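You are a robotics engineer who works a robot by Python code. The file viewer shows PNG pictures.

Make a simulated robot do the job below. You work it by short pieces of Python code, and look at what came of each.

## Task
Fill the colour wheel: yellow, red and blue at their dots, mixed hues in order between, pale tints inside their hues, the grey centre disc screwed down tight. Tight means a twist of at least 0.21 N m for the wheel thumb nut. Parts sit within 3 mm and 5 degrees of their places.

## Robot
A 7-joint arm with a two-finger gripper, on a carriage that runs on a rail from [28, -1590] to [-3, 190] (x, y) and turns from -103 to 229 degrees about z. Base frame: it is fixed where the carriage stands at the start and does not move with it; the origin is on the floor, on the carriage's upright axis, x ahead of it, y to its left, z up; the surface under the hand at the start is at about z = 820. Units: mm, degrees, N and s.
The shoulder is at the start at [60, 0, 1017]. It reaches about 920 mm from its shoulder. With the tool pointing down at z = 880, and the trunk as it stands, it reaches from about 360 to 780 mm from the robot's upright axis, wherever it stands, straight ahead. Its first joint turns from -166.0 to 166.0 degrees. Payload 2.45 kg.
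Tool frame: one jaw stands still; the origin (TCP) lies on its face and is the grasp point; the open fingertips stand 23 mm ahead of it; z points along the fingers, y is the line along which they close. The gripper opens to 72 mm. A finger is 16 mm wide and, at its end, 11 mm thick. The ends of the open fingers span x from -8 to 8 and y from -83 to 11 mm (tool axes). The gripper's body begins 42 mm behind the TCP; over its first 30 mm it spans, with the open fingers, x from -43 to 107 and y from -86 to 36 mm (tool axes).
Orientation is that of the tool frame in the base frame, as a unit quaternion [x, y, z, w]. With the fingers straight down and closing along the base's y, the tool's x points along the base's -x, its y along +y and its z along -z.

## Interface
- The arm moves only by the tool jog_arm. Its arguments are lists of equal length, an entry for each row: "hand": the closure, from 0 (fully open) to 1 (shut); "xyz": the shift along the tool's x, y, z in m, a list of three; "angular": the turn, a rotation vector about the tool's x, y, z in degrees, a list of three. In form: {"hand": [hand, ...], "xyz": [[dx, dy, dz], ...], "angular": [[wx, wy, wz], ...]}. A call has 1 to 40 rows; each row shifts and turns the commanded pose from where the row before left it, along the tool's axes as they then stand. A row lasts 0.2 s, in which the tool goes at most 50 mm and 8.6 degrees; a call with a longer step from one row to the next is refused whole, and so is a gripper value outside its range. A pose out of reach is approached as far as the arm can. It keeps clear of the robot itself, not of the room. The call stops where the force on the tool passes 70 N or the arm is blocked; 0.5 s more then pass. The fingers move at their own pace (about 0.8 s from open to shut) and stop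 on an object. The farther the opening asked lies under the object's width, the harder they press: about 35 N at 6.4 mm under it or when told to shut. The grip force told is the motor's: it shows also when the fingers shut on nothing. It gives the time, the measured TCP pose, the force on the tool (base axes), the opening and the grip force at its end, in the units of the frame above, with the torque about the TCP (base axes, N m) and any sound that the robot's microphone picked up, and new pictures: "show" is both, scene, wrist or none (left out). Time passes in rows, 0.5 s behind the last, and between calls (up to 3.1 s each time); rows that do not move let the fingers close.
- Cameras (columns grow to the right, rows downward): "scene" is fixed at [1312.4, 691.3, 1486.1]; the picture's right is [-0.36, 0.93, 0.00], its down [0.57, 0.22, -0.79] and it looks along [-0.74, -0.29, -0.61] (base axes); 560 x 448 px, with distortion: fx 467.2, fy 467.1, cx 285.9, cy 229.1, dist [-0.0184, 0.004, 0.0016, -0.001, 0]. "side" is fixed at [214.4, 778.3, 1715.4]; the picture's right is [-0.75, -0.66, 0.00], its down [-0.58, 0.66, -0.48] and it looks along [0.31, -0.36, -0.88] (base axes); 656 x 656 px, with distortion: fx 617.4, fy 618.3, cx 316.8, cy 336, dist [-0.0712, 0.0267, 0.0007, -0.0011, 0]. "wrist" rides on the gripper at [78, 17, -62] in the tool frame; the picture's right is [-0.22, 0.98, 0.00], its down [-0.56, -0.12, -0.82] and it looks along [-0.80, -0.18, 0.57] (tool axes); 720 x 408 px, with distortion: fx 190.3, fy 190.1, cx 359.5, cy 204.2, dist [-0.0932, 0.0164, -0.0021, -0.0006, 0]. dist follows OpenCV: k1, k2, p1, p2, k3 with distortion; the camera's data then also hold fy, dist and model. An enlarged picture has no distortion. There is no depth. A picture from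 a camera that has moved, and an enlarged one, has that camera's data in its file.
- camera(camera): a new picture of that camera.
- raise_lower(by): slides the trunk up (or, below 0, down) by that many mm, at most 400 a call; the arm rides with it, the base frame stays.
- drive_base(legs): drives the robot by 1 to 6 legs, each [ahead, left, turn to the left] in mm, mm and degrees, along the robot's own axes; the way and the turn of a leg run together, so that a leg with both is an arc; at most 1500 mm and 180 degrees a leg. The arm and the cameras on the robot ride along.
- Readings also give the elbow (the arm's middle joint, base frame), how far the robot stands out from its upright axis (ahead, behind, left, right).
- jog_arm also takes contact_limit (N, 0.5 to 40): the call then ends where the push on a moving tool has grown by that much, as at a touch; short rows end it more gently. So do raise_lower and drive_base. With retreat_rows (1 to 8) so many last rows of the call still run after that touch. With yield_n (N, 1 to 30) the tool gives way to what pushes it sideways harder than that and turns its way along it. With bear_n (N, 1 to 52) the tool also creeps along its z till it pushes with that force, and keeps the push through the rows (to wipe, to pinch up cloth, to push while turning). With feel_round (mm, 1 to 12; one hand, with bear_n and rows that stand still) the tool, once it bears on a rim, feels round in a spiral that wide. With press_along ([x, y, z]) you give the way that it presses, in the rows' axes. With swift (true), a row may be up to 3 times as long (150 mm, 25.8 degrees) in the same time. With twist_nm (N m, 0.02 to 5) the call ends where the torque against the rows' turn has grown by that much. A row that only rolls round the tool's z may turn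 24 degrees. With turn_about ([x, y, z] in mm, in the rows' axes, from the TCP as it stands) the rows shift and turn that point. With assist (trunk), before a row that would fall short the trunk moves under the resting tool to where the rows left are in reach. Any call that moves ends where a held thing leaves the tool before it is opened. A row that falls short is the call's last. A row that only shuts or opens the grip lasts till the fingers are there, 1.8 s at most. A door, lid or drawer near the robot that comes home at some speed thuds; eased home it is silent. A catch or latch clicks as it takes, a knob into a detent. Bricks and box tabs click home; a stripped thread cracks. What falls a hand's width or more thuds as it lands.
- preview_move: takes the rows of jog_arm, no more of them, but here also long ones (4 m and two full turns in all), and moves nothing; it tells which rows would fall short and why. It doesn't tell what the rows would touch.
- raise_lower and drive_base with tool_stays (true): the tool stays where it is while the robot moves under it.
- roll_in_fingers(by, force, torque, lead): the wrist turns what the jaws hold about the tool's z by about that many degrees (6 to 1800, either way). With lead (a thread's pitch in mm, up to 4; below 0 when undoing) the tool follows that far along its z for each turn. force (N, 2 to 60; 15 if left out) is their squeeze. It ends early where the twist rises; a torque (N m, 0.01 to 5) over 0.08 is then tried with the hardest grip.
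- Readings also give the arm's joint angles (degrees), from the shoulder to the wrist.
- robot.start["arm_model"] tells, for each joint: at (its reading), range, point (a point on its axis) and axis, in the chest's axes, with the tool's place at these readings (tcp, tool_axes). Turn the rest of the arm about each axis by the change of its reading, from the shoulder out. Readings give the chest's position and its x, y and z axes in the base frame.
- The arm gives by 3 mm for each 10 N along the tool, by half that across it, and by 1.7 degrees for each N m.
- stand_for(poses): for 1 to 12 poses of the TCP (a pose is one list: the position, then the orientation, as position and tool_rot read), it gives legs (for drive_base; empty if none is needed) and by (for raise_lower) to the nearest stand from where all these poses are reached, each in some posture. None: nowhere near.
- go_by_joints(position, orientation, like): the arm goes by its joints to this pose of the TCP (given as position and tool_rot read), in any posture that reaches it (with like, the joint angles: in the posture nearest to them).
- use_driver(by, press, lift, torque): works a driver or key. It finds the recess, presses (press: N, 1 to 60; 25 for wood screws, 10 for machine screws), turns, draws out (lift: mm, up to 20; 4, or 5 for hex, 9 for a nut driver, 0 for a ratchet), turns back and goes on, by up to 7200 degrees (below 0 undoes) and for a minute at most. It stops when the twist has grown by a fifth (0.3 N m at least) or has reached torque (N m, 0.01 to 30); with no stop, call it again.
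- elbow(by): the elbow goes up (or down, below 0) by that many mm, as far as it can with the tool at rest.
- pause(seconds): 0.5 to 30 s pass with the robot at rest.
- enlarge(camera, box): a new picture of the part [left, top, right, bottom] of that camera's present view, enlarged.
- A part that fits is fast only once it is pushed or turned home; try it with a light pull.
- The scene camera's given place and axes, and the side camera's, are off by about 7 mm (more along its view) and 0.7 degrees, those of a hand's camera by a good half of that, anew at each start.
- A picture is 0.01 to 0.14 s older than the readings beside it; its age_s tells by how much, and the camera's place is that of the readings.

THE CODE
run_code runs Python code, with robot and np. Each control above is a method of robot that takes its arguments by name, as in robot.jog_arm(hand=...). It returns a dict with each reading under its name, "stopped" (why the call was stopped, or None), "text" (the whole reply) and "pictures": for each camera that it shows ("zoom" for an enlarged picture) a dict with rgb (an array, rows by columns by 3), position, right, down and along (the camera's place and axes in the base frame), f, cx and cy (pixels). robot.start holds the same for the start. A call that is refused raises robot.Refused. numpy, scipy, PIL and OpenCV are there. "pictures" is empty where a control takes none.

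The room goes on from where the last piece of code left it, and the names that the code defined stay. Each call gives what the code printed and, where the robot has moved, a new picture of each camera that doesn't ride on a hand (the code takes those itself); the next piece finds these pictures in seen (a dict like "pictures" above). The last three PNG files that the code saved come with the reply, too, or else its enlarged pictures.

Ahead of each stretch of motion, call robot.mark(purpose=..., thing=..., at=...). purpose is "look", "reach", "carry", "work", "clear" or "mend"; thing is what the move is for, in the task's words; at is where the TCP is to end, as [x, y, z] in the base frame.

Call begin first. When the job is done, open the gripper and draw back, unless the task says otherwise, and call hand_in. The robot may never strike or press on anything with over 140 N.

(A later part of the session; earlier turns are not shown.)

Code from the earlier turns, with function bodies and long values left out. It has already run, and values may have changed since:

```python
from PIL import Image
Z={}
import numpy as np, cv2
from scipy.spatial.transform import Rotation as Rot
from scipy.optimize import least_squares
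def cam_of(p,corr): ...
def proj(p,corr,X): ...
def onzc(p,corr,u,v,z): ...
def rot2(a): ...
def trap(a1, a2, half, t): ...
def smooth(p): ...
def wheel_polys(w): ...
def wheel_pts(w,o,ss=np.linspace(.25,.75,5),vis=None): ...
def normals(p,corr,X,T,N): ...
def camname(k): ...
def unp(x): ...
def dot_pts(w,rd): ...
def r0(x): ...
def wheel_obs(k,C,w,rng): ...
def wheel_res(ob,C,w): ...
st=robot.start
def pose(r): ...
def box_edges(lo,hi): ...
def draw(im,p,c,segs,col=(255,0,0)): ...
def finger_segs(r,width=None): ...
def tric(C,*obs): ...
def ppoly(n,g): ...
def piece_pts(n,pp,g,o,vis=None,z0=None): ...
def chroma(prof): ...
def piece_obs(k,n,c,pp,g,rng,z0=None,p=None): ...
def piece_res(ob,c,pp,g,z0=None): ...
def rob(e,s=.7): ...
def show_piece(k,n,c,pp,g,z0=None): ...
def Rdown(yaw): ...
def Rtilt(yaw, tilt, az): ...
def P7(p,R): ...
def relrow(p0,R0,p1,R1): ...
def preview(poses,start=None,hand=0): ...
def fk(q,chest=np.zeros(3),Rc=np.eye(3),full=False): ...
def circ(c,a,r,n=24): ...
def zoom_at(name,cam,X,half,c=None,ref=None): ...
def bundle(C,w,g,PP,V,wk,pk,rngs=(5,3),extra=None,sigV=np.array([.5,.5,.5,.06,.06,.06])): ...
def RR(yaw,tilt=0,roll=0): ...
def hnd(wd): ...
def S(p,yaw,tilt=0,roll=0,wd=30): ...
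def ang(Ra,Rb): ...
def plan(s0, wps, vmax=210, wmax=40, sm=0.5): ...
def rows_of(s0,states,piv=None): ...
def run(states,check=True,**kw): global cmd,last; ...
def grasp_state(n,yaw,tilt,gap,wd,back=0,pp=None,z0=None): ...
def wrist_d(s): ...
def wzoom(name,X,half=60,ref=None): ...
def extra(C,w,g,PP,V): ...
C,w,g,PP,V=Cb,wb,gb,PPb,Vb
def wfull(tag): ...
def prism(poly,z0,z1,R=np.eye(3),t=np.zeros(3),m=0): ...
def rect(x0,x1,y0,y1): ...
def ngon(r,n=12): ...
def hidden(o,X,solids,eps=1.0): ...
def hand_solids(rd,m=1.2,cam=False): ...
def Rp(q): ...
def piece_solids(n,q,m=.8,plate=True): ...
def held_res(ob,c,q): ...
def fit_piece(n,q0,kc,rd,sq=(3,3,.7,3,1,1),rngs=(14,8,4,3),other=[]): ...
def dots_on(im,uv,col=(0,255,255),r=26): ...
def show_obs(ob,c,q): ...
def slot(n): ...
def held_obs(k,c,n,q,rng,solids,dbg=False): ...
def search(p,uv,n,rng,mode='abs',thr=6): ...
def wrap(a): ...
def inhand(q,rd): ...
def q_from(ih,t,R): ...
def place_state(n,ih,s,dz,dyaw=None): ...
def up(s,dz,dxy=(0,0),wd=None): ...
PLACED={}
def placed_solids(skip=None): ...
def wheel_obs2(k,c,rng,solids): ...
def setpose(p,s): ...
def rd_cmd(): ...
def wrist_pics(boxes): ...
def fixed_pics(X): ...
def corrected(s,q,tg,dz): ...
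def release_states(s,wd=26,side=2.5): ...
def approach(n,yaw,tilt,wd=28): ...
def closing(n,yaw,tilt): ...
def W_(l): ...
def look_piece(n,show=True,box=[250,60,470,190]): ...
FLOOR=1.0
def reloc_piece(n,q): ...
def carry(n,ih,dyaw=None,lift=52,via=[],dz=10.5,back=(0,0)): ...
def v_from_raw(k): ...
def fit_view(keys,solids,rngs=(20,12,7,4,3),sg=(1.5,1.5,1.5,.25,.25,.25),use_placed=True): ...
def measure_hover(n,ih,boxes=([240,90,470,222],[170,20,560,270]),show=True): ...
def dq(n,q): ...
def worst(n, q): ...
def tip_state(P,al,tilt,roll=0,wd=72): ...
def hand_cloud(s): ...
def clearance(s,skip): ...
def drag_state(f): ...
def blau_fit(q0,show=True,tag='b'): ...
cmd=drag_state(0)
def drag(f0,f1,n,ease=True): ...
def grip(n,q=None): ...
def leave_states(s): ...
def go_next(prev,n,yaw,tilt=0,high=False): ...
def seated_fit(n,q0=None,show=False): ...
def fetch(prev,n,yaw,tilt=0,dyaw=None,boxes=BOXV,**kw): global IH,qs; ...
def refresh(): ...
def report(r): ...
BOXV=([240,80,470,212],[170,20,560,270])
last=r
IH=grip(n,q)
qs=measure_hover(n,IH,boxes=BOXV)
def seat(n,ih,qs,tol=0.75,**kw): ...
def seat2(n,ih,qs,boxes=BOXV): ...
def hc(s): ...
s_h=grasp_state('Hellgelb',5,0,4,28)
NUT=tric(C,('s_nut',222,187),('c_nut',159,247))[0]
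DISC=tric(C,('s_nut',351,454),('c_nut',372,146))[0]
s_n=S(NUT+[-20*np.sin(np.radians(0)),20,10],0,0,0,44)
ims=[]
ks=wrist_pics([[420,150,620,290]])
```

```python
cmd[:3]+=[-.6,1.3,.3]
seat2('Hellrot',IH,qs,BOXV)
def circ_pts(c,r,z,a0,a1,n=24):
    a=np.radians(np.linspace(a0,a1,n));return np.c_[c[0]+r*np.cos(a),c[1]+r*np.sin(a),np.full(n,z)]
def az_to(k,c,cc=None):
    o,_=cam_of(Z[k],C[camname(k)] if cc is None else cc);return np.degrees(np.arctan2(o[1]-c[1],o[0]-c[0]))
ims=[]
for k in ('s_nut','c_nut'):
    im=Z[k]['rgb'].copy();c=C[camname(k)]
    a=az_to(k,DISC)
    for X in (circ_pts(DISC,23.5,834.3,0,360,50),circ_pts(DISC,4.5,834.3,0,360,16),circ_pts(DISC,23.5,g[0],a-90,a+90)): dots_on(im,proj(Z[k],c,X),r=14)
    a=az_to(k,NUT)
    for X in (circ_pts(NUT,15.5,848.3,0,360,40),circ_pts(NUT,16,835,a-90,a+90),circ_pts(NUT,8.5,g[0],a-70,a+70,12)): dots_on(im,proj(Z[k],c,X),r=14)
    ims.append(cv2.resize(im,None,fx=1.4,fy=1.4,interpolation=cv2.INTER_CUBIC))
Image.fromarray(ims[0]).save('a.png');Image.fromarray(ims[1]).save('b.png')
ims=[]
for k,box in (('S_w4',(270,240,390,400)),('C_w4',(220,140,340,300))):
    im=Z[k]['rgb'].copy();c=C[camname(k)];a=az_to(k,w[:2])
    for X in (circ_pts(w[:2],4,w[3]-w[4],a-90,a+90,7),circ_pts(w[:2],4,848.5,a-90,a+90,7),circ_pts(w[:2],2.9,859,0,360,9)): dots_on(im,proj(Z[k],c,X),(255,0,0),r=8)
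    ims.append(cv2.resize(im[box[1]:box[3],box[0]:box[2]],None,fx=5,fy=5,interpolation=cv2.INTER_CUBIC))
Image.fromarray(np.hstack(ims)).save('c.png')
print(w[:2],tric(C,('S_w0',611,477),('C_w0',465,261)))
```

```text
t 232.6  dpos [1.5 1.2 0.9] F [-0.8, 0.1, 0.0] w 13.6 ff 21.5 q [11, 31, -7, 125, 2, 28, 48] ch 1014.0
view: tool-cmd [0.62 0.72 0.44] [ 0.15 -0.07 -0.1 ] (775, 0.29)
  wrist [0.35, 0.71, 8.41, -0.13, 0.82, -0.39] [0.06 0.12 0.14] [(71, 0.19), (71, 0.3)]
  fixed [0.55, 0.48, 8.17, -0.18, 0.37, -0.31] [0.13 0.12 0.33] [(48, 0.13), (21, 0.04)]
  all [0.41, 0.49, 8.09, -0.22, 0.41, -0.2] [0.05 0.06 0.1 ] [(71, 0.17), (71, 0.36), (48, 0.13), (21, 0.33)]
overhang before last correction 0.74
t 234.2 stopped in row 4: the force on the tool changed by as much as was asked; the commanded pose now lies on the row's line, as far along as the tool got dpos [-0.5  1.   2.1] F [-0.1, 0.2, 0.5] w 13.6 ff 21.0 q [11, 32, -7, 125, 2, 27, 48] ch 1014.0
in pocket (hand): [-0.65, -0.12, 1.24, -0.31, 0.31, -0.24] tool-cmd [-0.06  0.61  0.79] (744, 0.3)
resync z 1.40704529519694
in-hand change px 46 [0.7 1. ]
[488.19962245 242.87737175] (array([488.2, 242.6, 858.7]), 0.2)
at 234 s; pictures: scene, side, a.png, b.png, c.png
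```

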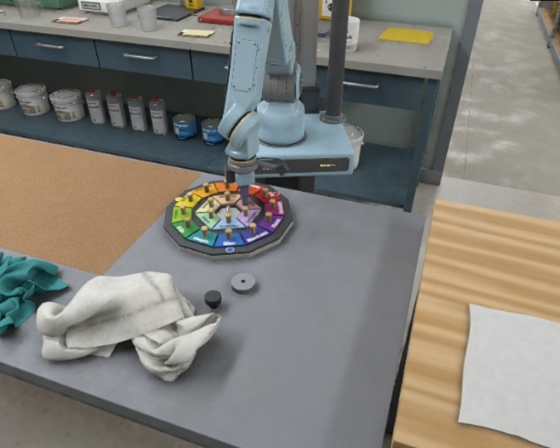

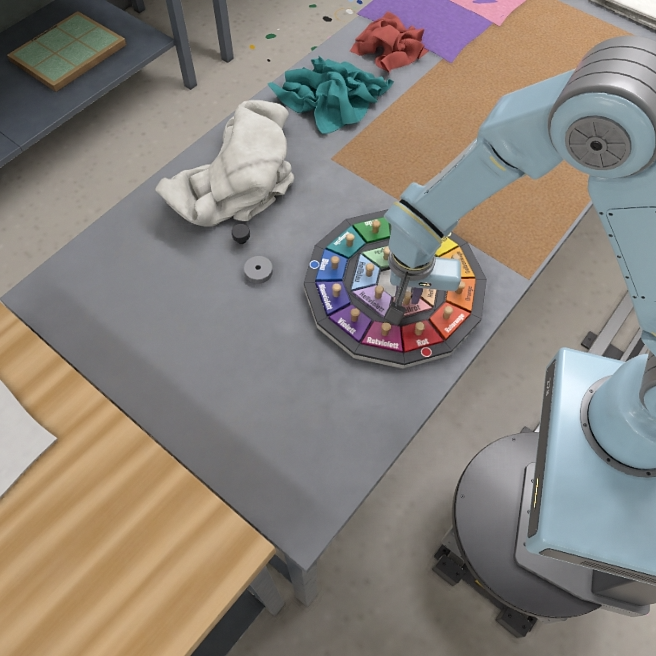

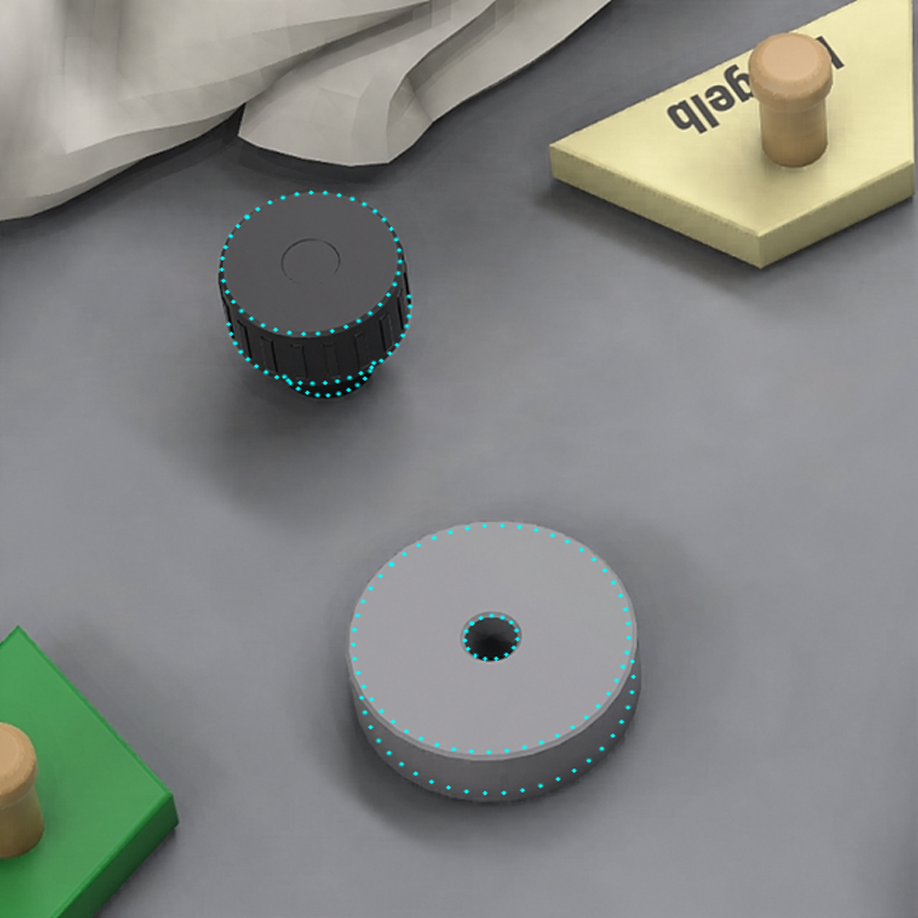

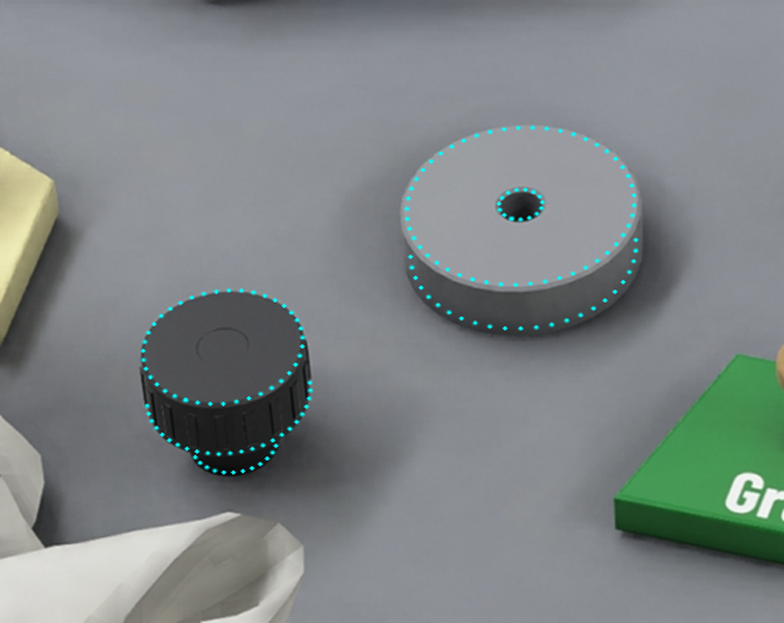

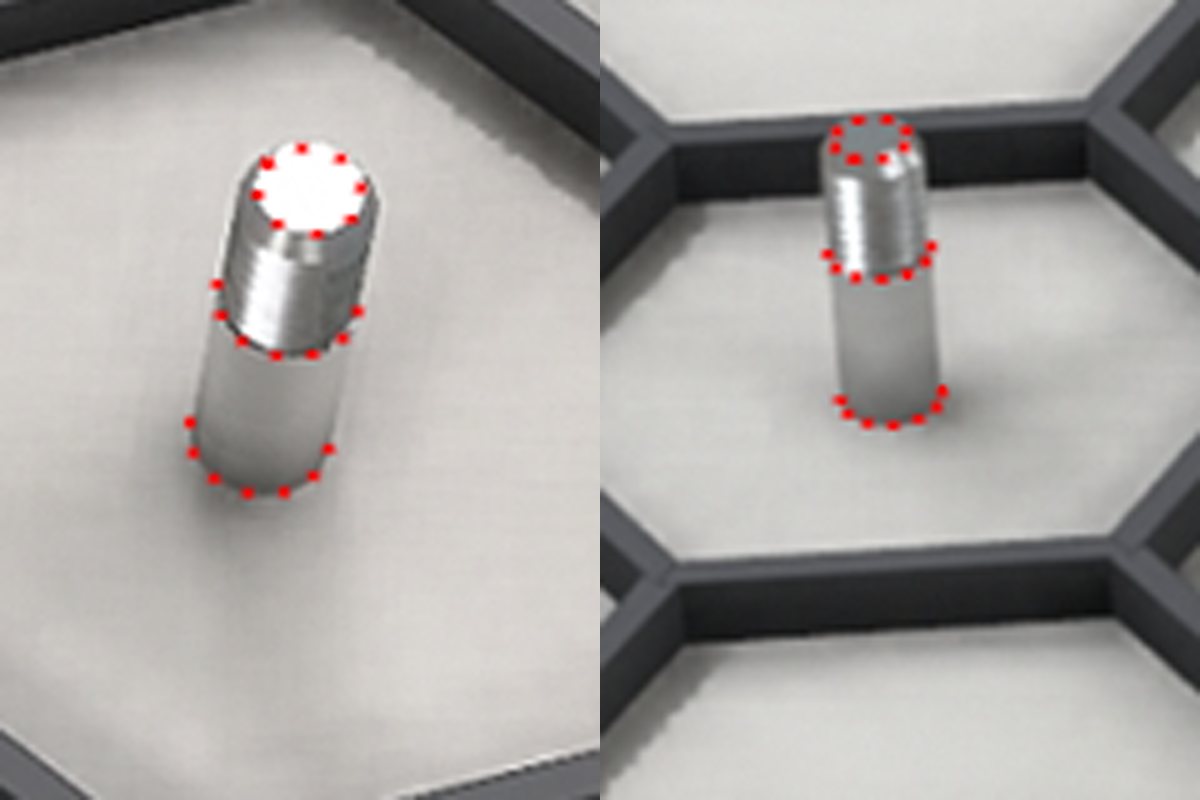

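```python
RD=24.7;HD=12.9
def round_state(c,rad,ztip,yaw,gap,wd):
    R=RR(yaw);return S(np.r_[c[:2],ztip+23]+R[:,1]*(rad+gap),yaw,0,0,wd)
yawD=w[2]+30-90
rel,b,b2=leave_states(cmd)
top=round_state(DISC,RD,882,yawD,4.5,60);pre=round_state(DISC,RD,842,yawD,4.5,60)
u=top[:2]-b2[:2];u/=np.linalg.norm(u);m=up(b2,8,u*35,32)
sts=plan(b,[(b2,120),m,top,(pre,120)],sm=0.4)
robot.mark(purpose='clear',thing='pale red piece',at=b2[:3].round().tolist())
robot.mark(purpose='reach',thing='grey centre disc',at=round_state(DISC,RD,828.8,yawD,0,45)[:3].round().tolist())
r=run(np.vstack([rel,sts]));assert r is not None and not r['stopped']
PLACED['Hellrot']=slot('Hellrot')+[0,0,FLOOR,0,0,0];refresh()
def round_obs(k,c,x,arcs,rng,solids,p=None):
    p=Z[k];o,_=cam_of(p,c);az=np.degrees(np.arctan2(o[1]-x[1],o[0]-x[0]));Xl=[];T=[];N=[]
    for rad,z,a0,a1,n in arcs:
        a=np.radians(az+np.linspace(a0,a1,n));Nn=np.c_[np.cos(a),np.sin(a),0*a];Xl.append(Nn*rad+[0,0,z]);N.append(Nn);T.append(np.c_[-np.sin(a),np.cos(a),0*a])
    Xl,T,N=map(np.vstack,(Xl,T,N));uv,nn=normals(p,c,Xl+x,T,N);qq,ok=search(p,uv,nn,rng,'abs',thr=3.5);ok&=~hidden(o,Xl+x,solids)
    return dict(k=k,Xl=Xl[ok],q=qq[ok],n=nn[ok])
def fit_round(x0,arcs,kc,rd,sq=(3,3,1),rngs=(12,7,4,3),other=[]):
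    x0=np.array(x0,float);x=x0.copy()
    for rng in rngs:
        obs=[(round_obs(k,c,x,arcs,rng,hand_solids(rd,cam=k[0]!='W')+other),c) for k,c in kc]
        res=lambda y,o,c:((proj(Z[o['k']],c,o['Xl']+y)-o['q'])*o['n']).sum(1)
        x=least_squares(lambda y:np.concatenate([rob(res(y,o,c),max(1,rng/4))*.7 for o,c in obs if len(o['q'])]+[(y-x0)/np.array(sq)]),x).x
    info=[(len(o['q']),round(float(np.median(abs(res(x,o,c)))),2) if len(o['q']) else 0) for o,c in obs]
    ims=[dots_on(Z[o['k']]['rgb'].copy(),proj(Z[o['k']],c,o['Xl']+x),r=18) if len(o['q']) else Z[o['k']]['rgb'] for o,c in obs]
    return x,info,ims
ARC_D=[(24.6,0.2,-70,70,30),(24.3,HD,110,250,30),(24.6,HD-.6,-70,70,30),(4.6,HD-.4,-70,70,12)]
x0=np.r_[DISC[:2],834.3-HD]
far=dict(last);far['position']=[0,0,2000];far['joint angles']=st['joint angles']
x,info,ims0=fit_round(x0,ARC_D,[('s_nut',C['side']),('c_nut',C['scene'])],far,rngs=(5,3));print(x.round(2),info);XD=x
ks=wrist_pics([[200,70,450,212]])
x,info,ims=fit_round(XD,ARC_D,[(ks[0],C['wrist'])],rd_cmd());print((x-XD).round(2),info)
Image.fromarray(ims[0]).save('a.png');Image.fromarray(ims0[0]).save('b.png')
```

```text
t 237.9  dpos [ 0.  -0.3  0. ] F [0.7, 0.8, -0.2] w 59.8 ff 0.0 q [7, 62, -4, 57, -16, 72, 27] ch 1014.0
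seated Hellgruen [0.17, 0.02, 1.07, -0.03, -0.01, 0.31] [(13, 0.04), (21, 0.07)]
seated Hellgelb [-0.56, -0.54, 1.22, 0.12, 0.17, -0.14] [(20, 0.05), (13, 0.11)]
seated Hellrot [-0.91, -0.59, 0.94, 0.05, 0.11, -0.16] [(0, 0), (57, 0.09)]
[688.53 372.6  821.11] [(102, 0.63), (97, 0.46)]
[0.26 0.7  1.84] [(92, 0.33)]
at 238 s; pictures: scene, side, a.png, b.png
```

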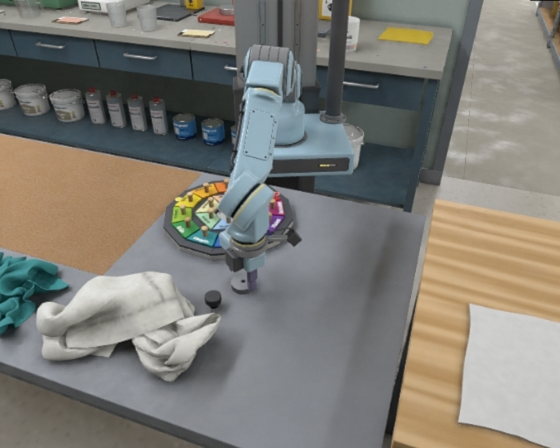

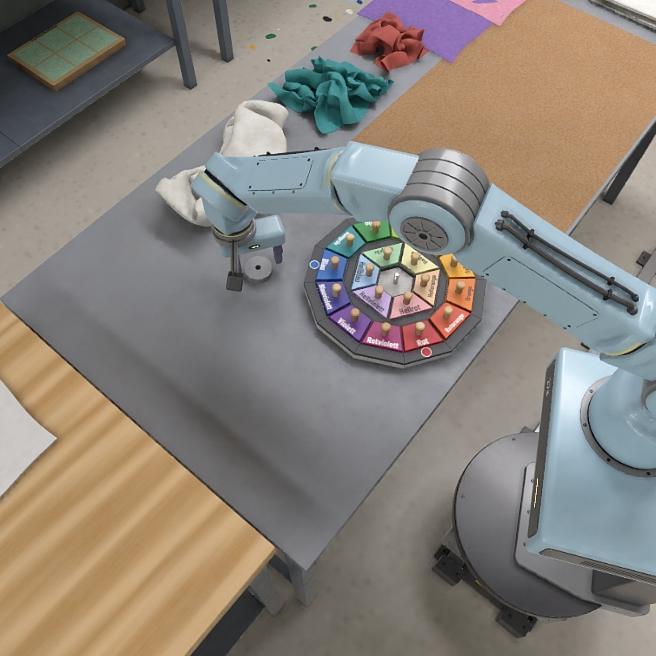

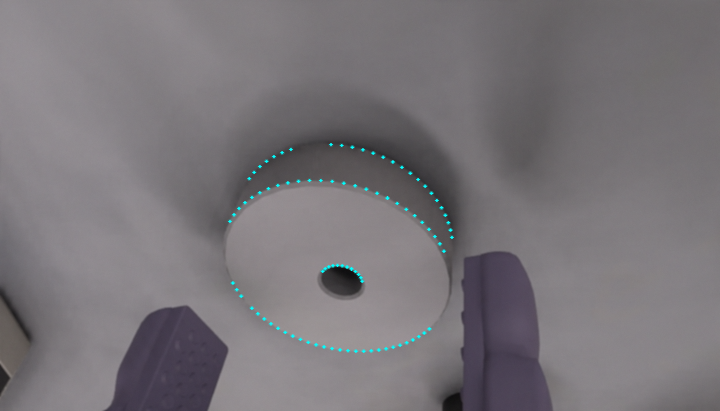

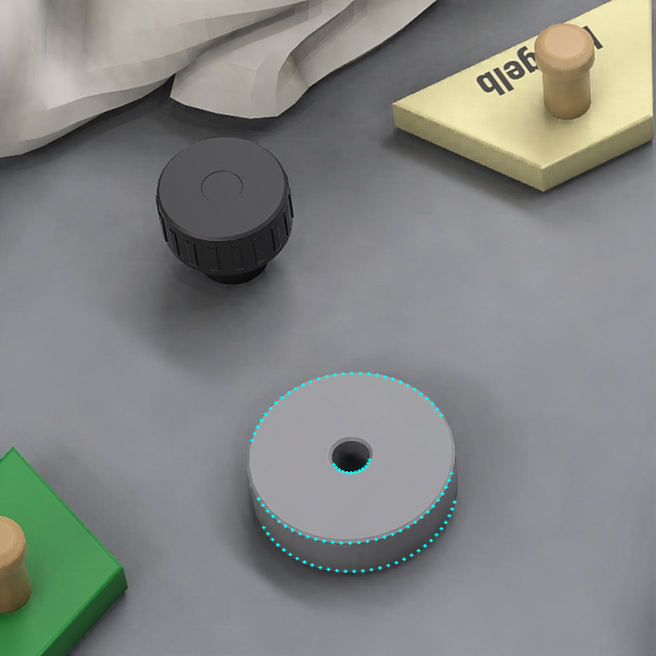

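```python
def arcsD(R): return [(R,0.3,-70,70,30),(R-.4,HD,110,250,30),(R,HD-.6,-70,70,30),(4.6,HD-.4,-70,70,12)]
for R_ in (24.6,24.8,25.0,25.2):
    a=fit_round(x0,arcsD(R_),[('s_nut',C['side']),('c_nut',C['scene'])],far,rngs=(5,3));b_=fit_round(XD,arcsD(R_),[(ks[0],C['wrist'])],rd_cmd())
    print(R_,a[0].round(2),a[1],(b_[0]-a[0]).round(2),b_[1])
ARC_D=arcsD(24.9);RD=24.9
x,info,ims=fit_round(XD,ARC_D,[(ks[0],C['wrist'])],rd_cmd(),sq=(3,3,.3));print((x-XD).round(2),info)
cD=XD[:2]+.6*(x-XD)[:2]
g1=round_state(cD,RD,833,yawD,3.5,59);g2=round_state(cD,RD,828.6,yawD,2,57);g3=round_state(cD,RD,828.6,yawD,.3,52);g4=g3.copy();g4[6]=43.5
r=run(np.vstack([plan(cmd,[(g1,70),(g2,50)],sm=.2),[g3,g4]]));assert 46<r['width']<52
ks=wrist_pics([[200,70,450,212]])
x,info,ims=fit_round(XD,ARC_D,[(ks[0],C['wrist'])],rd_cmd(),sq=(3,3,.5));ihD=RR(*cmd[3:6]).T@(x-cmd[:3]);print(ihD.round(2),info)
Image.fromarray(ims[0]).save('b.png')
```

```text
24.6 [688.55 372.65 821.18] [(102, 0.76), (97, 0.57)] [0.2  0.76 1.94] [(92, 0.37)]
24.8 [688.56 372.57 821.2 ] [(102, 0.34), (98, 0.25)] [0.46 0.28 1.29] [(92, 0.38)]
25.0 [688.56 372.53 821.19] [(99, 0.57), (99, 0.5)] [ 0.73 -0.24  0.67] [(92, 0.43)]
25.2 [688.57 372.46 821.26] [(102, 1.25), (99, 0.93)] [ 0.98 -0.75 -0.04] [(92, 0.42)]
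[ 0.72 -0.27  0.75] [(92, 0.43)]
t 239.6  dpos [-0.7  0.9 -1.1] F [-0.1, 0.7, 0.2] w 48.3 ff 27.3 q [8, 63, -4, 58, -15, 70, 27] ch 1014.0
[ -0.48 -24.01  29.58] [(76, 0.4)]
at 240 s; pictures: scene, side, b.png
```

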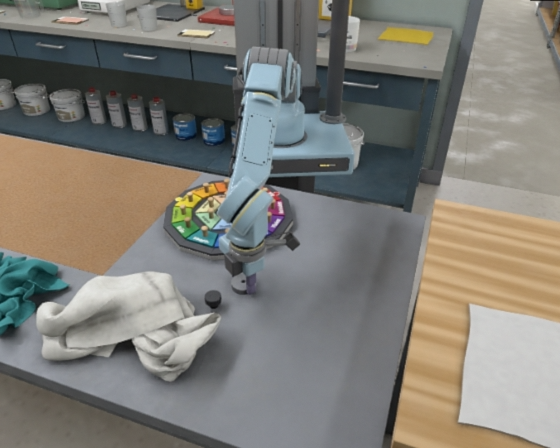

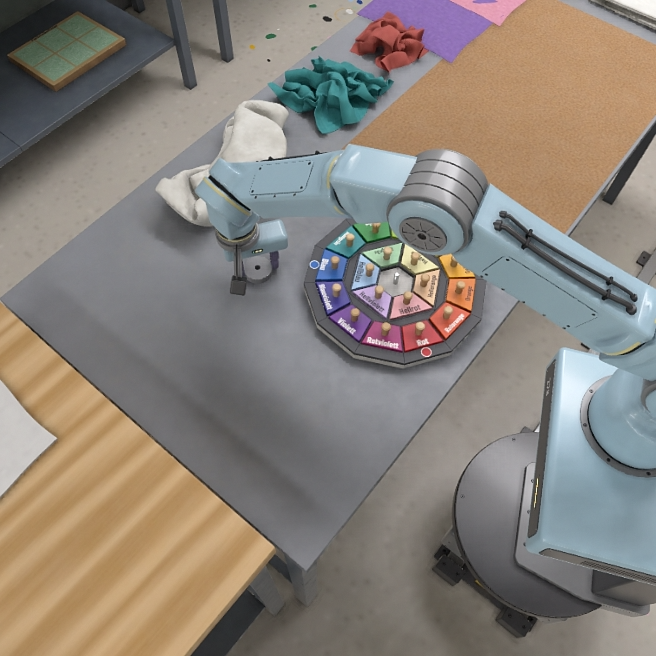

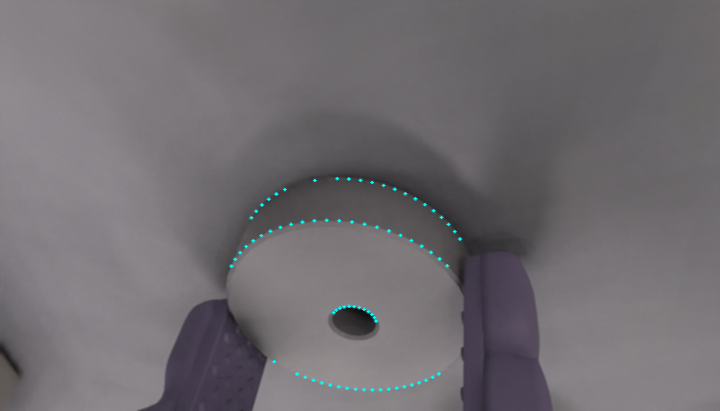

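```python
def over(ih,yaw,zb,wd): return S(np.r_[w[:2],zb]-RR(yaw)@ih,yaw,0,0,wd)
hov=over(ihD,yawD,862.5,cmd[6]);u=hov[:2]-cmd[:2];u/=np.linalg.norm(u)
robot.mark(purpose='carry',thing='grey centre disc',at=over(ihD,yawD,839.4,0)[:3].round().tolist())
r=run(plan(cmd,[(up(cmd,38),150),up(cmd,61,u*28),up(hov,20,-u*12),(up(hov,9),100),(hov,50)],sm=.4));assert r is not None and not r['stopped']
def measure_round(ih,arcs,rad,h,boxes=([200,70,450,212],[150,20,560,270])):
    rd=rd_cmd();ks=wrist_pics(boxes);xk=cmd[:3]+RR(*cmd[3:6])@ih;fx=fixed_pics(xk+[0,0,5])
    body=[prism(ngon(rad,16),0,h,np.eye(3),xk,2.5)]
    v,wo,info=fit_view(ks,hand_solids(rd,2)+body)
    o0,R0=cam_of(Z[ks[0]],C['wrist']);o1,R1_=cam_of(Z[ks[0]],C['wrist']+v);M=R1_.T@R0
    t=o1+M@(cmd[:3]-o0);Rt=M@RR(*cmd[3:6]);rd['position']=t;rd['tool_rot']=Rot.from_matrix(Rt).as_quat();xk=t+Rt@ih
    print('view: tool-cmd',(t-cmd[:3]).round(2),np.degrees(Rot.from_matrix(M).as_rotvec()).round(2),info,'by hand',(xk-np.r_[w[:2],0]).round(2))
    kw=[(ks[0],C['wrist']+v)];out=[xk]
    for nm,kc in (('wrist',kw),('fixed',fx),('all',kw+fx)):
        x,info,ims=fit_round(xk,arcs,kc,rd,sq=(2,2,.7),rngs=(6,4,3),other=placed_solids());out.append(x);print(' ',nm,(x-np.r_[w[:2],0]).round(2),info)
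    B=np.vstack([cv2.resize(ims[1],(517,411)),cv2.resize(ims[2],(517,517))[53:464]])
    Image.fromarray(np.hstack([np.vstack([ims[0],Z[ks[1]]['rgb']]),B])).save('a.png')
    return out
xs=measure_round(ihD,ARC_D,RD,HD)
```

```text
t 242.1  dpos [ 0.4 -0.5 -2.4] F [0.2, 0.0, 0.4] w 48.3 ff 21.0 q [17, 33, -2, 116, -6, 36, 28] ch 1013.9
view: tool-cmd [-0.34 -0.65 -1.22] [ 0.06 -0.13 -0.23] (850, 0.26) by hand [-3.6000e-01 -5.6000e-01  8.6123e+02]
  wrist [-4.1000e-01 -3.9000e-01  8.6139e+02] [(82, 0.4)]
  fixed [-6.5000e-01 -5.8000e-01  8.6139e+02] [(53, 0.51), (0, 0)]
  all [-4.5000e-01 -3.4000e-01  8.6148e+02] [(82, 0.47), (54, 0.62), (0, 0)]
at 242 s; pictures: scene, side, a.png
```

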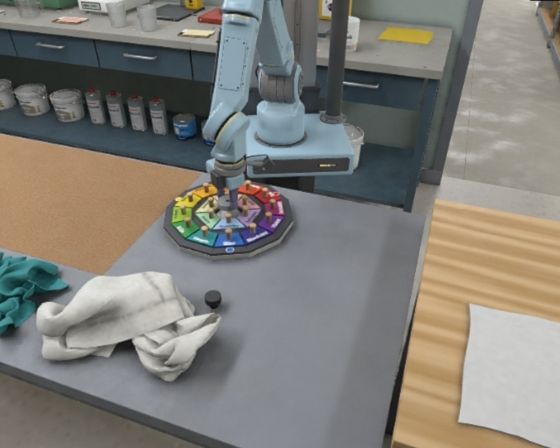

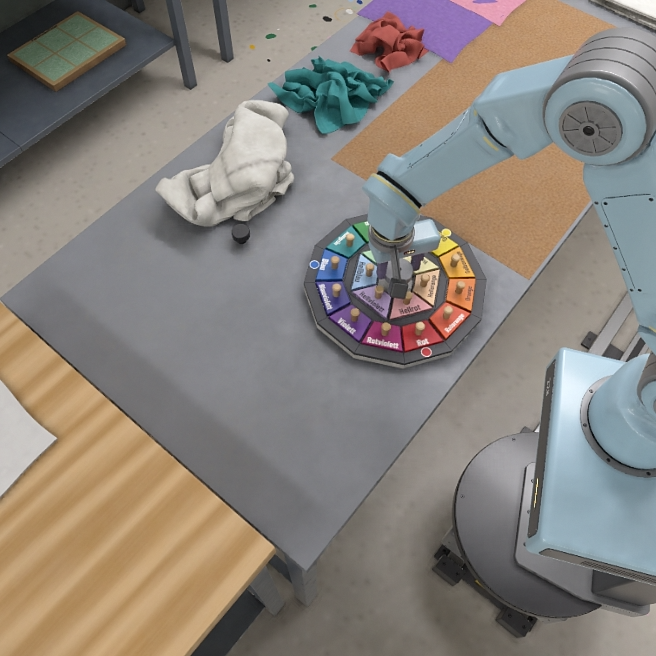

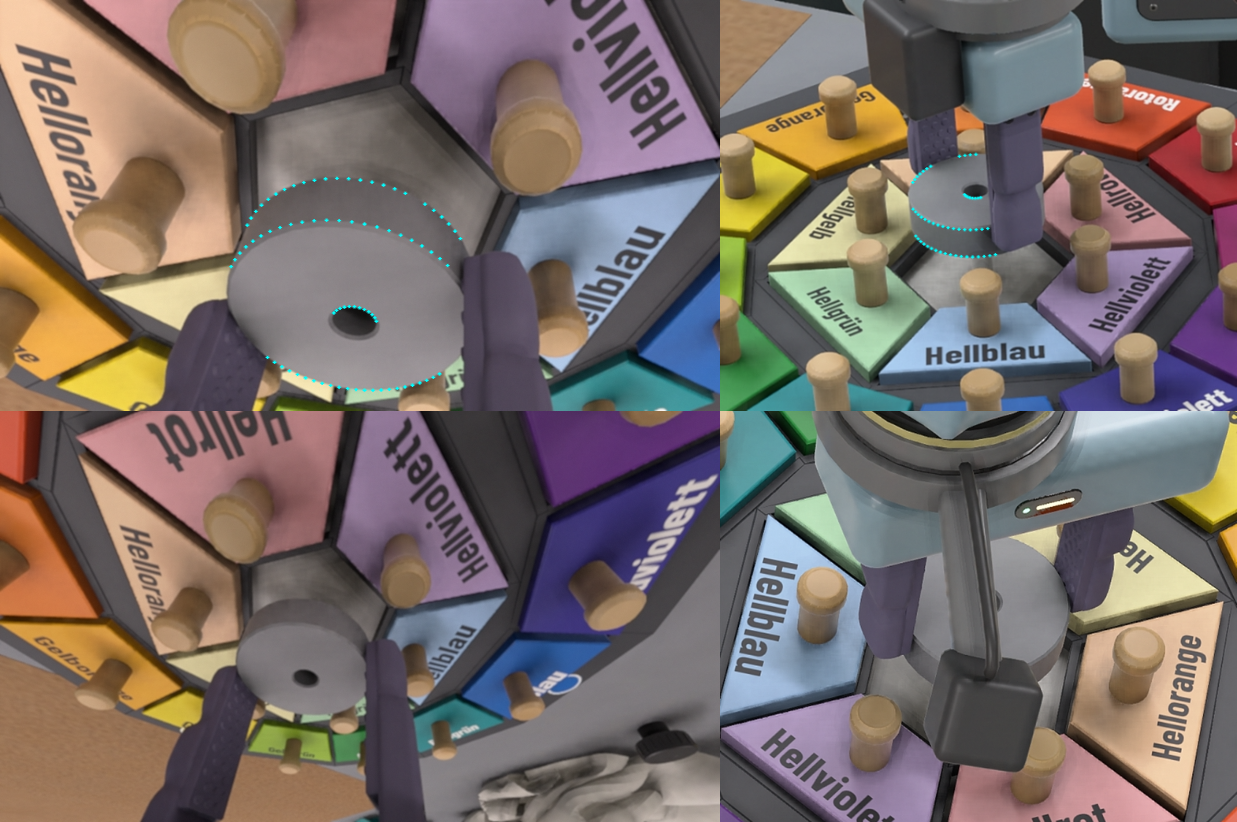

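```python
np.set_printoptions(suppress=True)
s1=up(cmd,-0.8,(.4,.4));tot=861.4-839.7-0.8
r=run([s1]+[up(s1,-d) for d in (1.5,3.5,6,10,14,18,tot)],check=False,contact_limit=6)
xs=measure_round(ihD,ARC_D,RD,HD)
```

```text
t 244.1 stopped in row 8: the force on the tool changed by as much as was asked; the commanded pose now lies on the row's line, as far along as the tool got dpos [0.9 0.2 8.9] F [-0.1, 0.1, 0.0] w 48.3 ff 20.7 q [17, 35, -2, 116, -6, 34, 28] ch 1013.9
view: tool-cmd [ 0.35 -0.26  8.27] [ 0.06 -0.12 -0.23] (685, 0.27) by hand [  0.73   0.22 849.02]
  wrist [  0.74   0.21 849.02] [(72, 0.34)]
  fixed [  0.46   0.16 849.12] [(45, 0.32), (0, 0)]
  all [  0.65   0.35 849.19] [(74, 0.52), (45, 0.34), (0, 0)]
at 244 s; pictures: scene, side, a.png
```

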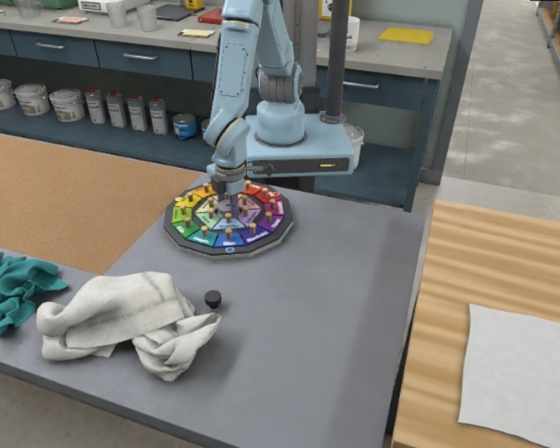

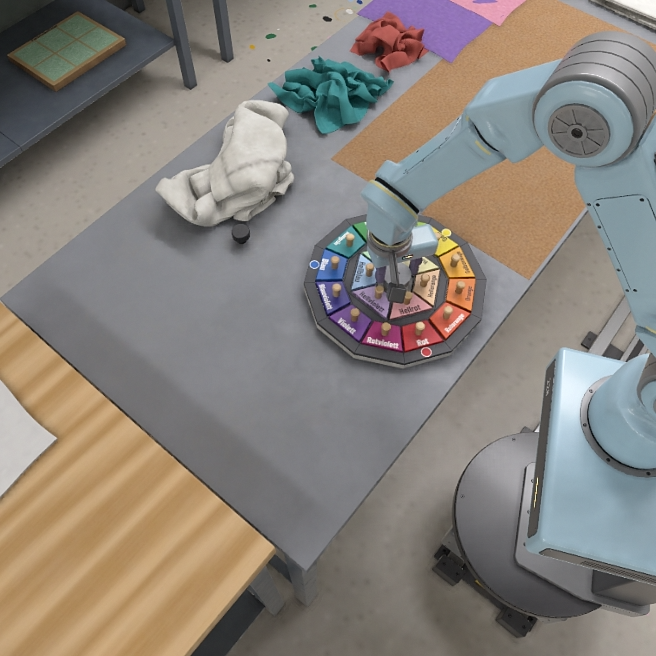

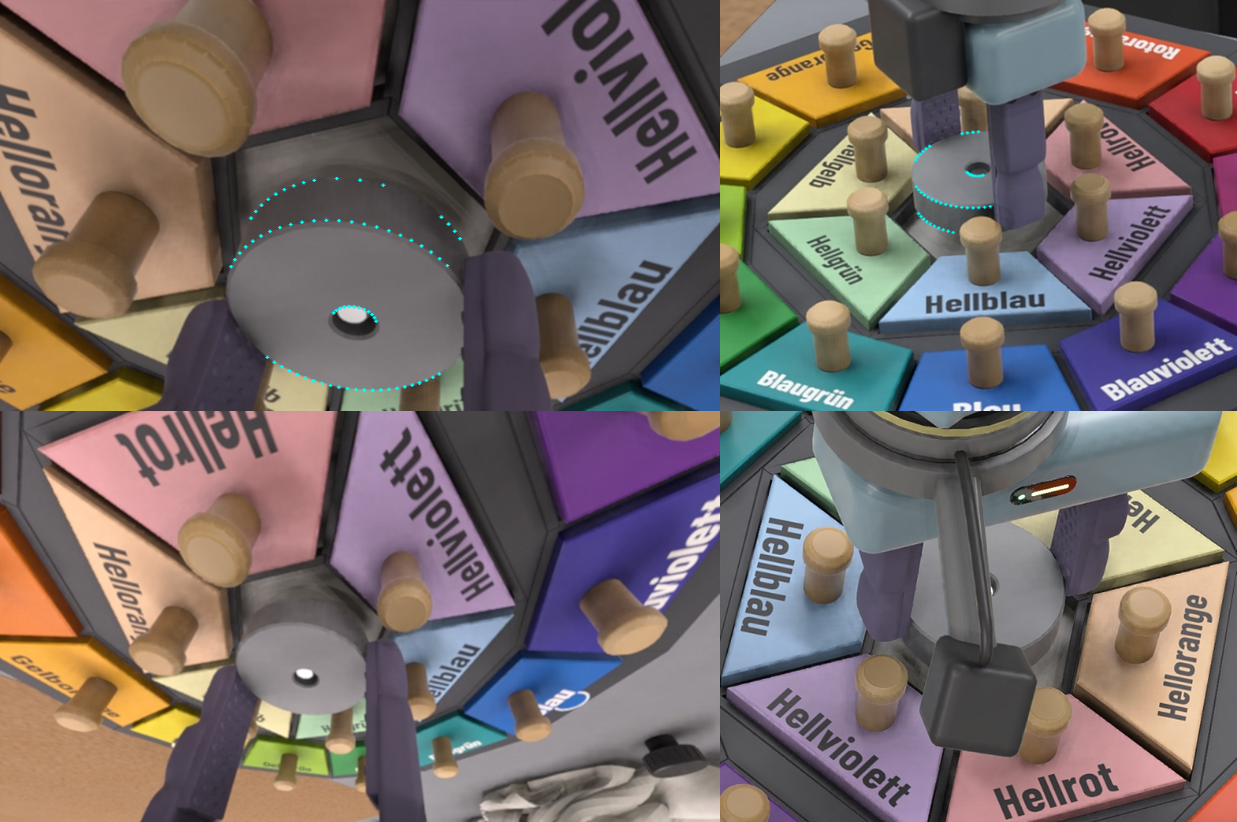

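```python
cmd[2]+=8.4
s1=up(cmd,0.2,(-.65,-.3));tot=849.1+.2-839.7
r=run([s1,s1]+[up(s1,-d) for d in (1,2.5,5,7.5,tot)],check=False,contact_limit=5)
xs=measure_round(ihD,ARC_D,RD,HD)
```

```text
t 245.9  dpos [ 0.4  0.8 -0.3] F [0.3, 0.1, -0.5] w 48.3 ff 21.4 q [17, 36, -2, 116, -5, 32, 29] ch 1013.9
view: tool-cmd [ 0.08 -0.25  0.1 ] [ 0.09 -0.08 -0.25] (640, 0.3) by hand [ -0.22  -0.05 839.85]
  wrist [ -0.16  -0.18 839.73] [(74, 0.37)]
  fixed [ -0.25   0.05 839.88] [(40, 0.24), (0, 0)]
  all [ -0.21  -0.04 839.87] [(74, 0.49), (39, 0.34), (0, 0)]
at 246 s; pictures: scene, side, a.png
```

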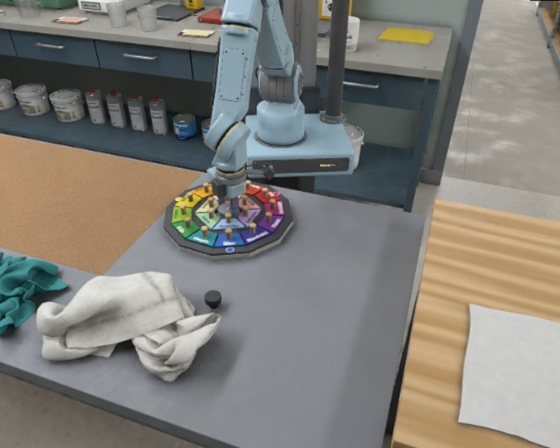

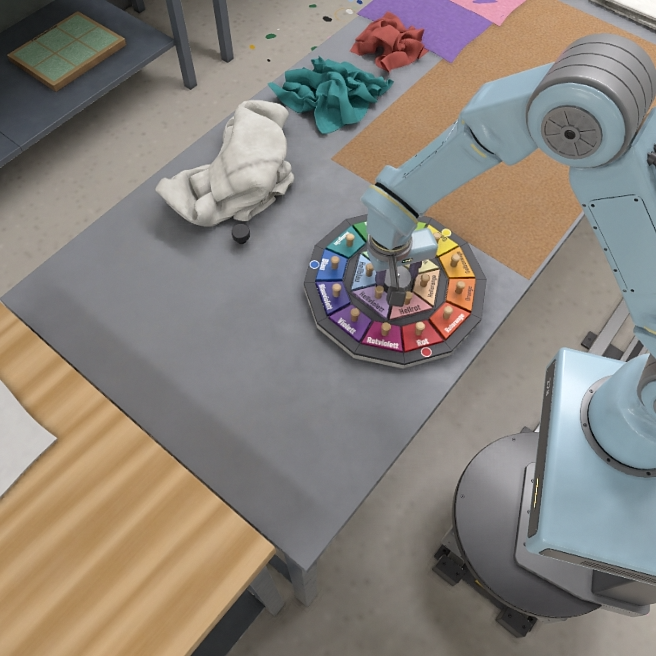

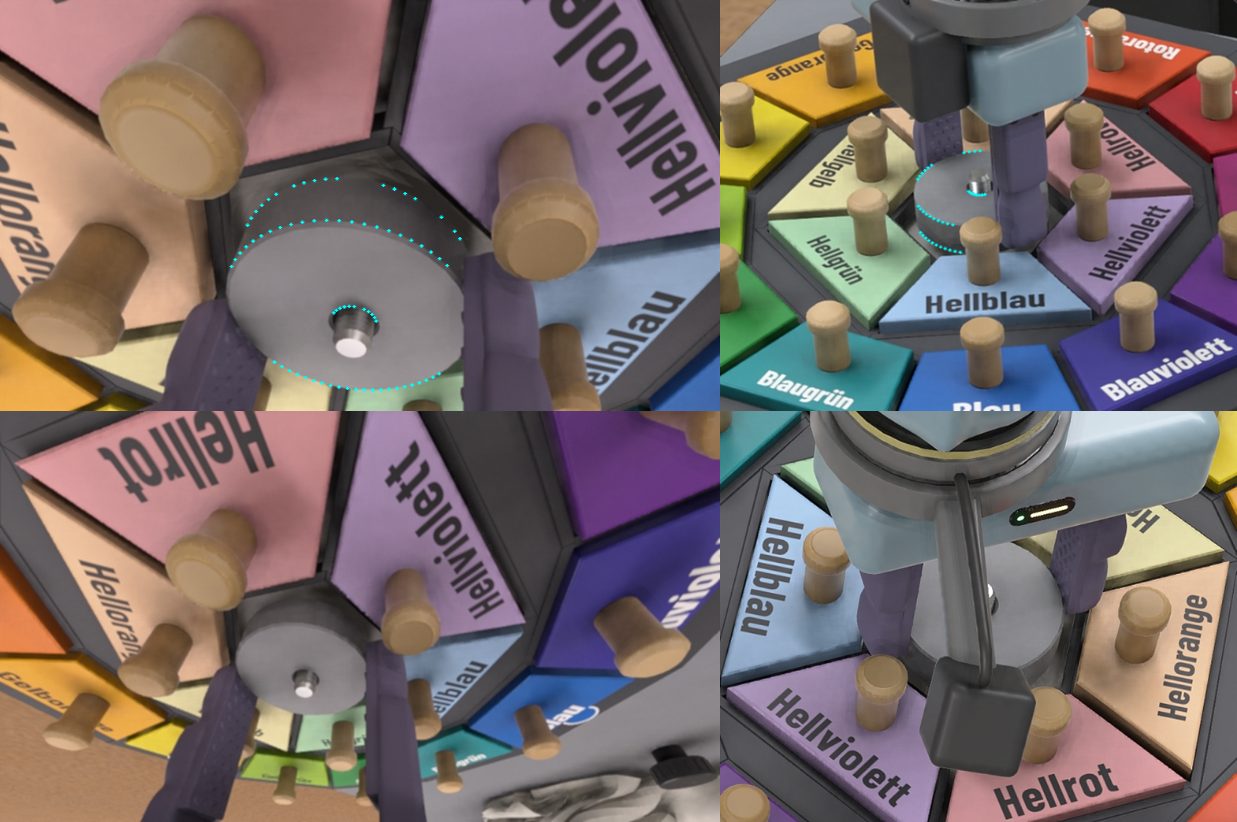

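```python
RN=16.0;HN=26.8
a=cmd.copy();a[6]=55;b=a.copy();b[:3]+=RR(*a[3:6])[:,1]*2.8;b2=up(b,34)
yawN=8
top=round_state(NUT,RN,880,yawN,4.5,43);pre=round_state(NUT,RN,855,yawN,4.5,43)
u=top[:2]-b2[:2];u/=np.linalg.norm(u);m=up(b2,8,u*35,53)
sts=plan(b,[(b2,120),m,top,(pre,100)],sm=0.4)
robot.mark(purpose='clear',thing='grey centre disc',at=b2[:3].round().tolist())
robot.mark(purpose='reach',thing='wheel thumb nut',at=round_state(NUT,RN,836.3,yawN,0,28)[:3].round().tolist())
r=run(np.vstack([[a,b],sts]));assert r is not None and not r['stopped']
refresh()
x,info,ims=fit_round(np.r_[w[:2],835.5],ARC_D[1:3],fixed_pics(np.r_[w[:2],848]),last,sq=(1,1,2),rngs=(8,4,3),other=placed_solids());print('disc',(x-np.r_[w[:2],0]).round(2),info)
Image.fromarray(np.hstack([ims[0],ims[1][105:550]])).save('c.png')
def arcsN(R=16,Rb=8.9,zb=13.3): return [(R-.5,HN,105,255,30),(R,zb,-75,75,30),(Rb,0.2,-50,50,14)]
ARC_N=arcsN()
XN,info,ims0=fit_round(np.r_[NUT[:2],821.5],ARC_N,[('s_nut',C['side']),('c_nut',C['scene'])],far,rngs=(5,3));print(XN.round(2),info)
ks=wrist_pics([[230,75,450,200]])
x,info,ims=fit_round(XN,ARC_N,[(ks[0],C['wrist'])],rd_cmd());print((x-XN).round(2),info)
Image.fromarray(ims[0]).save('a.png');Image.fromarray(ims0[1]).save('b.png')
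```

```text
t 249.4  dpos [ 0.2  0.3 -1.1] F [-0.2, 0.1, 0.3] w 43.9 ff 0.1 q [14, 72, 3, 32, -30, 91, -22] ch 1013.9
seated Hellgruen [0.17, 0.05, 1.04, -0.0, 0.23, 0.36] [(0, 0), (24, 0.08)]
seated Hellgelb [-0.09, -0.54, 1.33, 0.0, 0.27, -0.05] [(0, 0), (1, 0.21)]
seated Hellrot [-0.97, -0.48, 1.11, -0.01, 0.18, -0.04] [(7, 0.05), (57, 0.08)]
disc [ -0.33  -0.43 835.33] [(0, 0), (60, 0.19)]
[759.13 341.61 821.2 ] [(73, 0.55), (73, 0.37)]
[0.91 1.37 0.67] [(71, 0.32)]
at 249 s; pictures: scene, side, c.png, a.png, b.png
```

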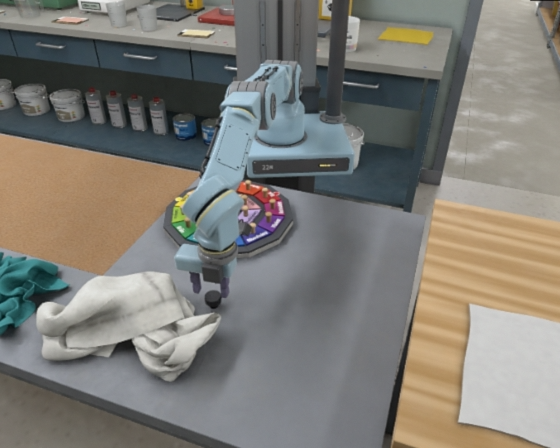

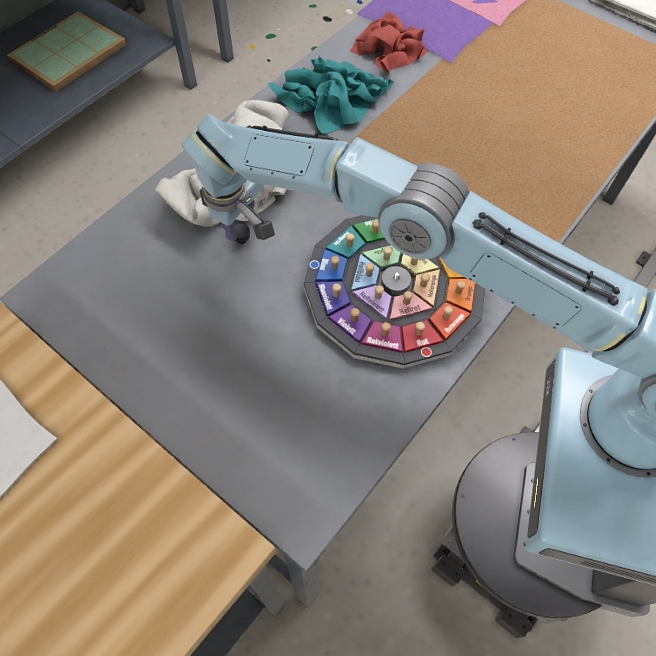

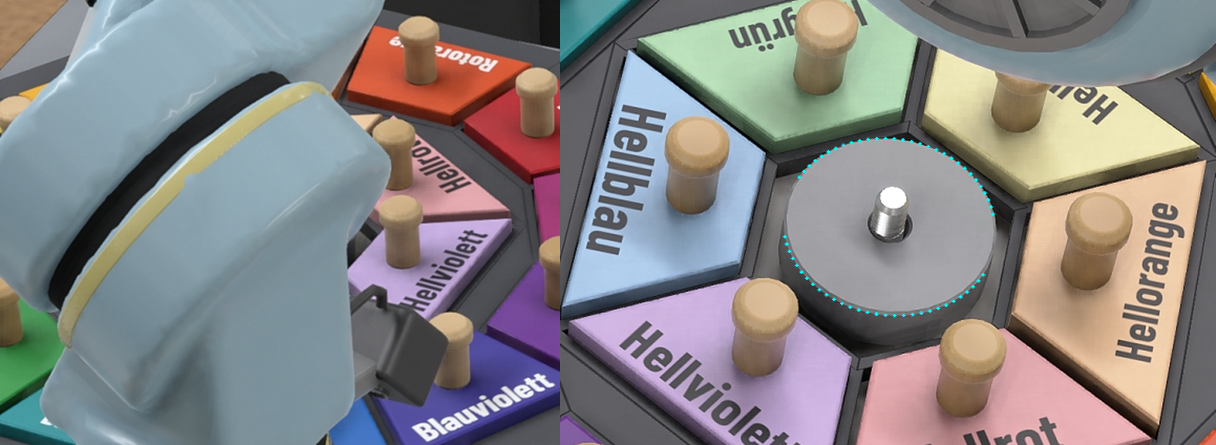

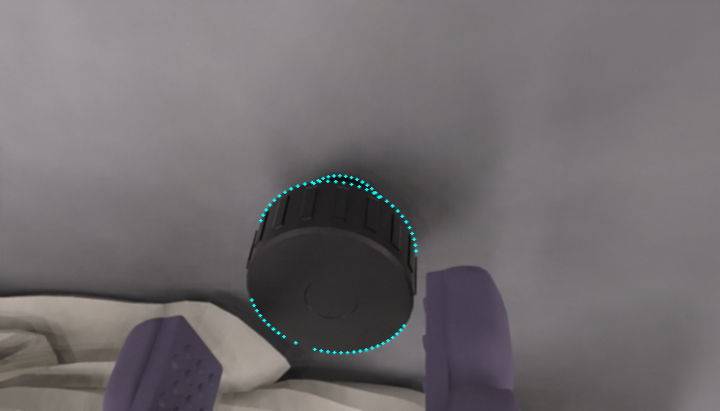

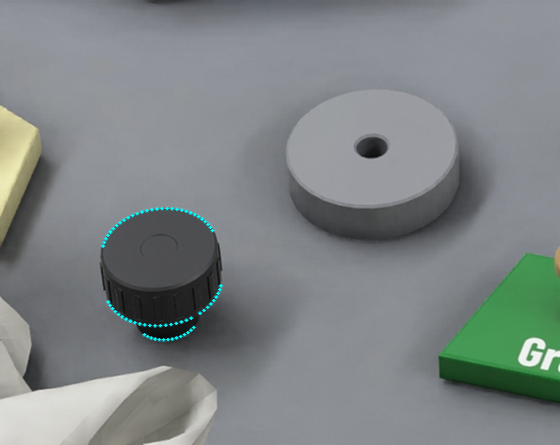

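```python
cN=XN[:2]+.7*(x-XN)[:2]
g1=round_state(cN,RN,842,yawN,3.5,42);g2=round_state(cN,RN,836.6,yawN,1.8,40);g3=round_state(cN,RN,836.6,yawN,.2,36);g4=g3.copy();g4[6]=26.5
r=run(np.vstack([plan(cmd,[(g1,70),(g2,50)],sm=.2),[g3,g4]]));assert 28<r['width']<34
ks=wrist_pics([[230,75,450,200]])
x,info,ims=fit_round(np.r_[cN,821.7],ARC_N,[(ks[0],C['wrist'])],rd_cmd(),sq=(3,3,.6));ihN=RR(*cmd[3:6]).T@(x-cmd[:3]);print(ihN.round(2),info)
Image.fromarray(ims[0]).save('b.png')
assert abs(ihN[0])<2.5
yawS=70
hov=over(ihN,yawS,863,cmd[6]);u=hov[:2]-cmd[:2];u/=np.linalg.norm(u)
robot.mark(purpose='carry',thing='wheel thumb nut',at=over(ihN,yawS,858,0)[:3].round().tolist())
m1=up(cmd,60,u*32);m1[3]+=3;m2=up(hov,19,-u*14);m2[3]-=2
r=run(plan(cmd,[(up(cmd,36,u*3),150),m1,m2,(up(hov,9),100),(hov,50)],sm=.4));assert r is not None and not r['stopped']
xs=measure_round(ihN,ARC_N,RN,HN,boxes=([230,75,450,200],[150,20,560,270]))
```

```text
t 251.2  dpos [ 2.  -0.2 -0.1] F [-0.3, 0.5, 0.1] w 30.9 ff 21.3 q [14, 73, 4, 33, -29, 88, -21] ch 1013.9
[  0.24 -15.02  37.84] [(41, 0.26)]
t 254.3  dpos [ 0.1 -1.2  0.6] F [-0.4, 0.4, -1.2] w 30.9 ff 20.8 q [36, 31, 21, 121, -30, 36, -55] ch 1013.7
view: tool-cmd [ 0.59 -2.16  0.68] [ 0.11  0.12 -0.02] (911, 0.4) by hand [  0.51  -2.08 863.64]
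  wrist [  0.51  -2.16 863.66] [(40, 0.24)]
  fixed [  0.81  -2.05 863.26] [(41, 0.32), (25, 0.14)]
  all [  0.75  -2.   863.31] [(39, 0.34), (40, 0.37), (25, 0.19)]
at 254 s; pictures: scene, side, b.png, a.png
```

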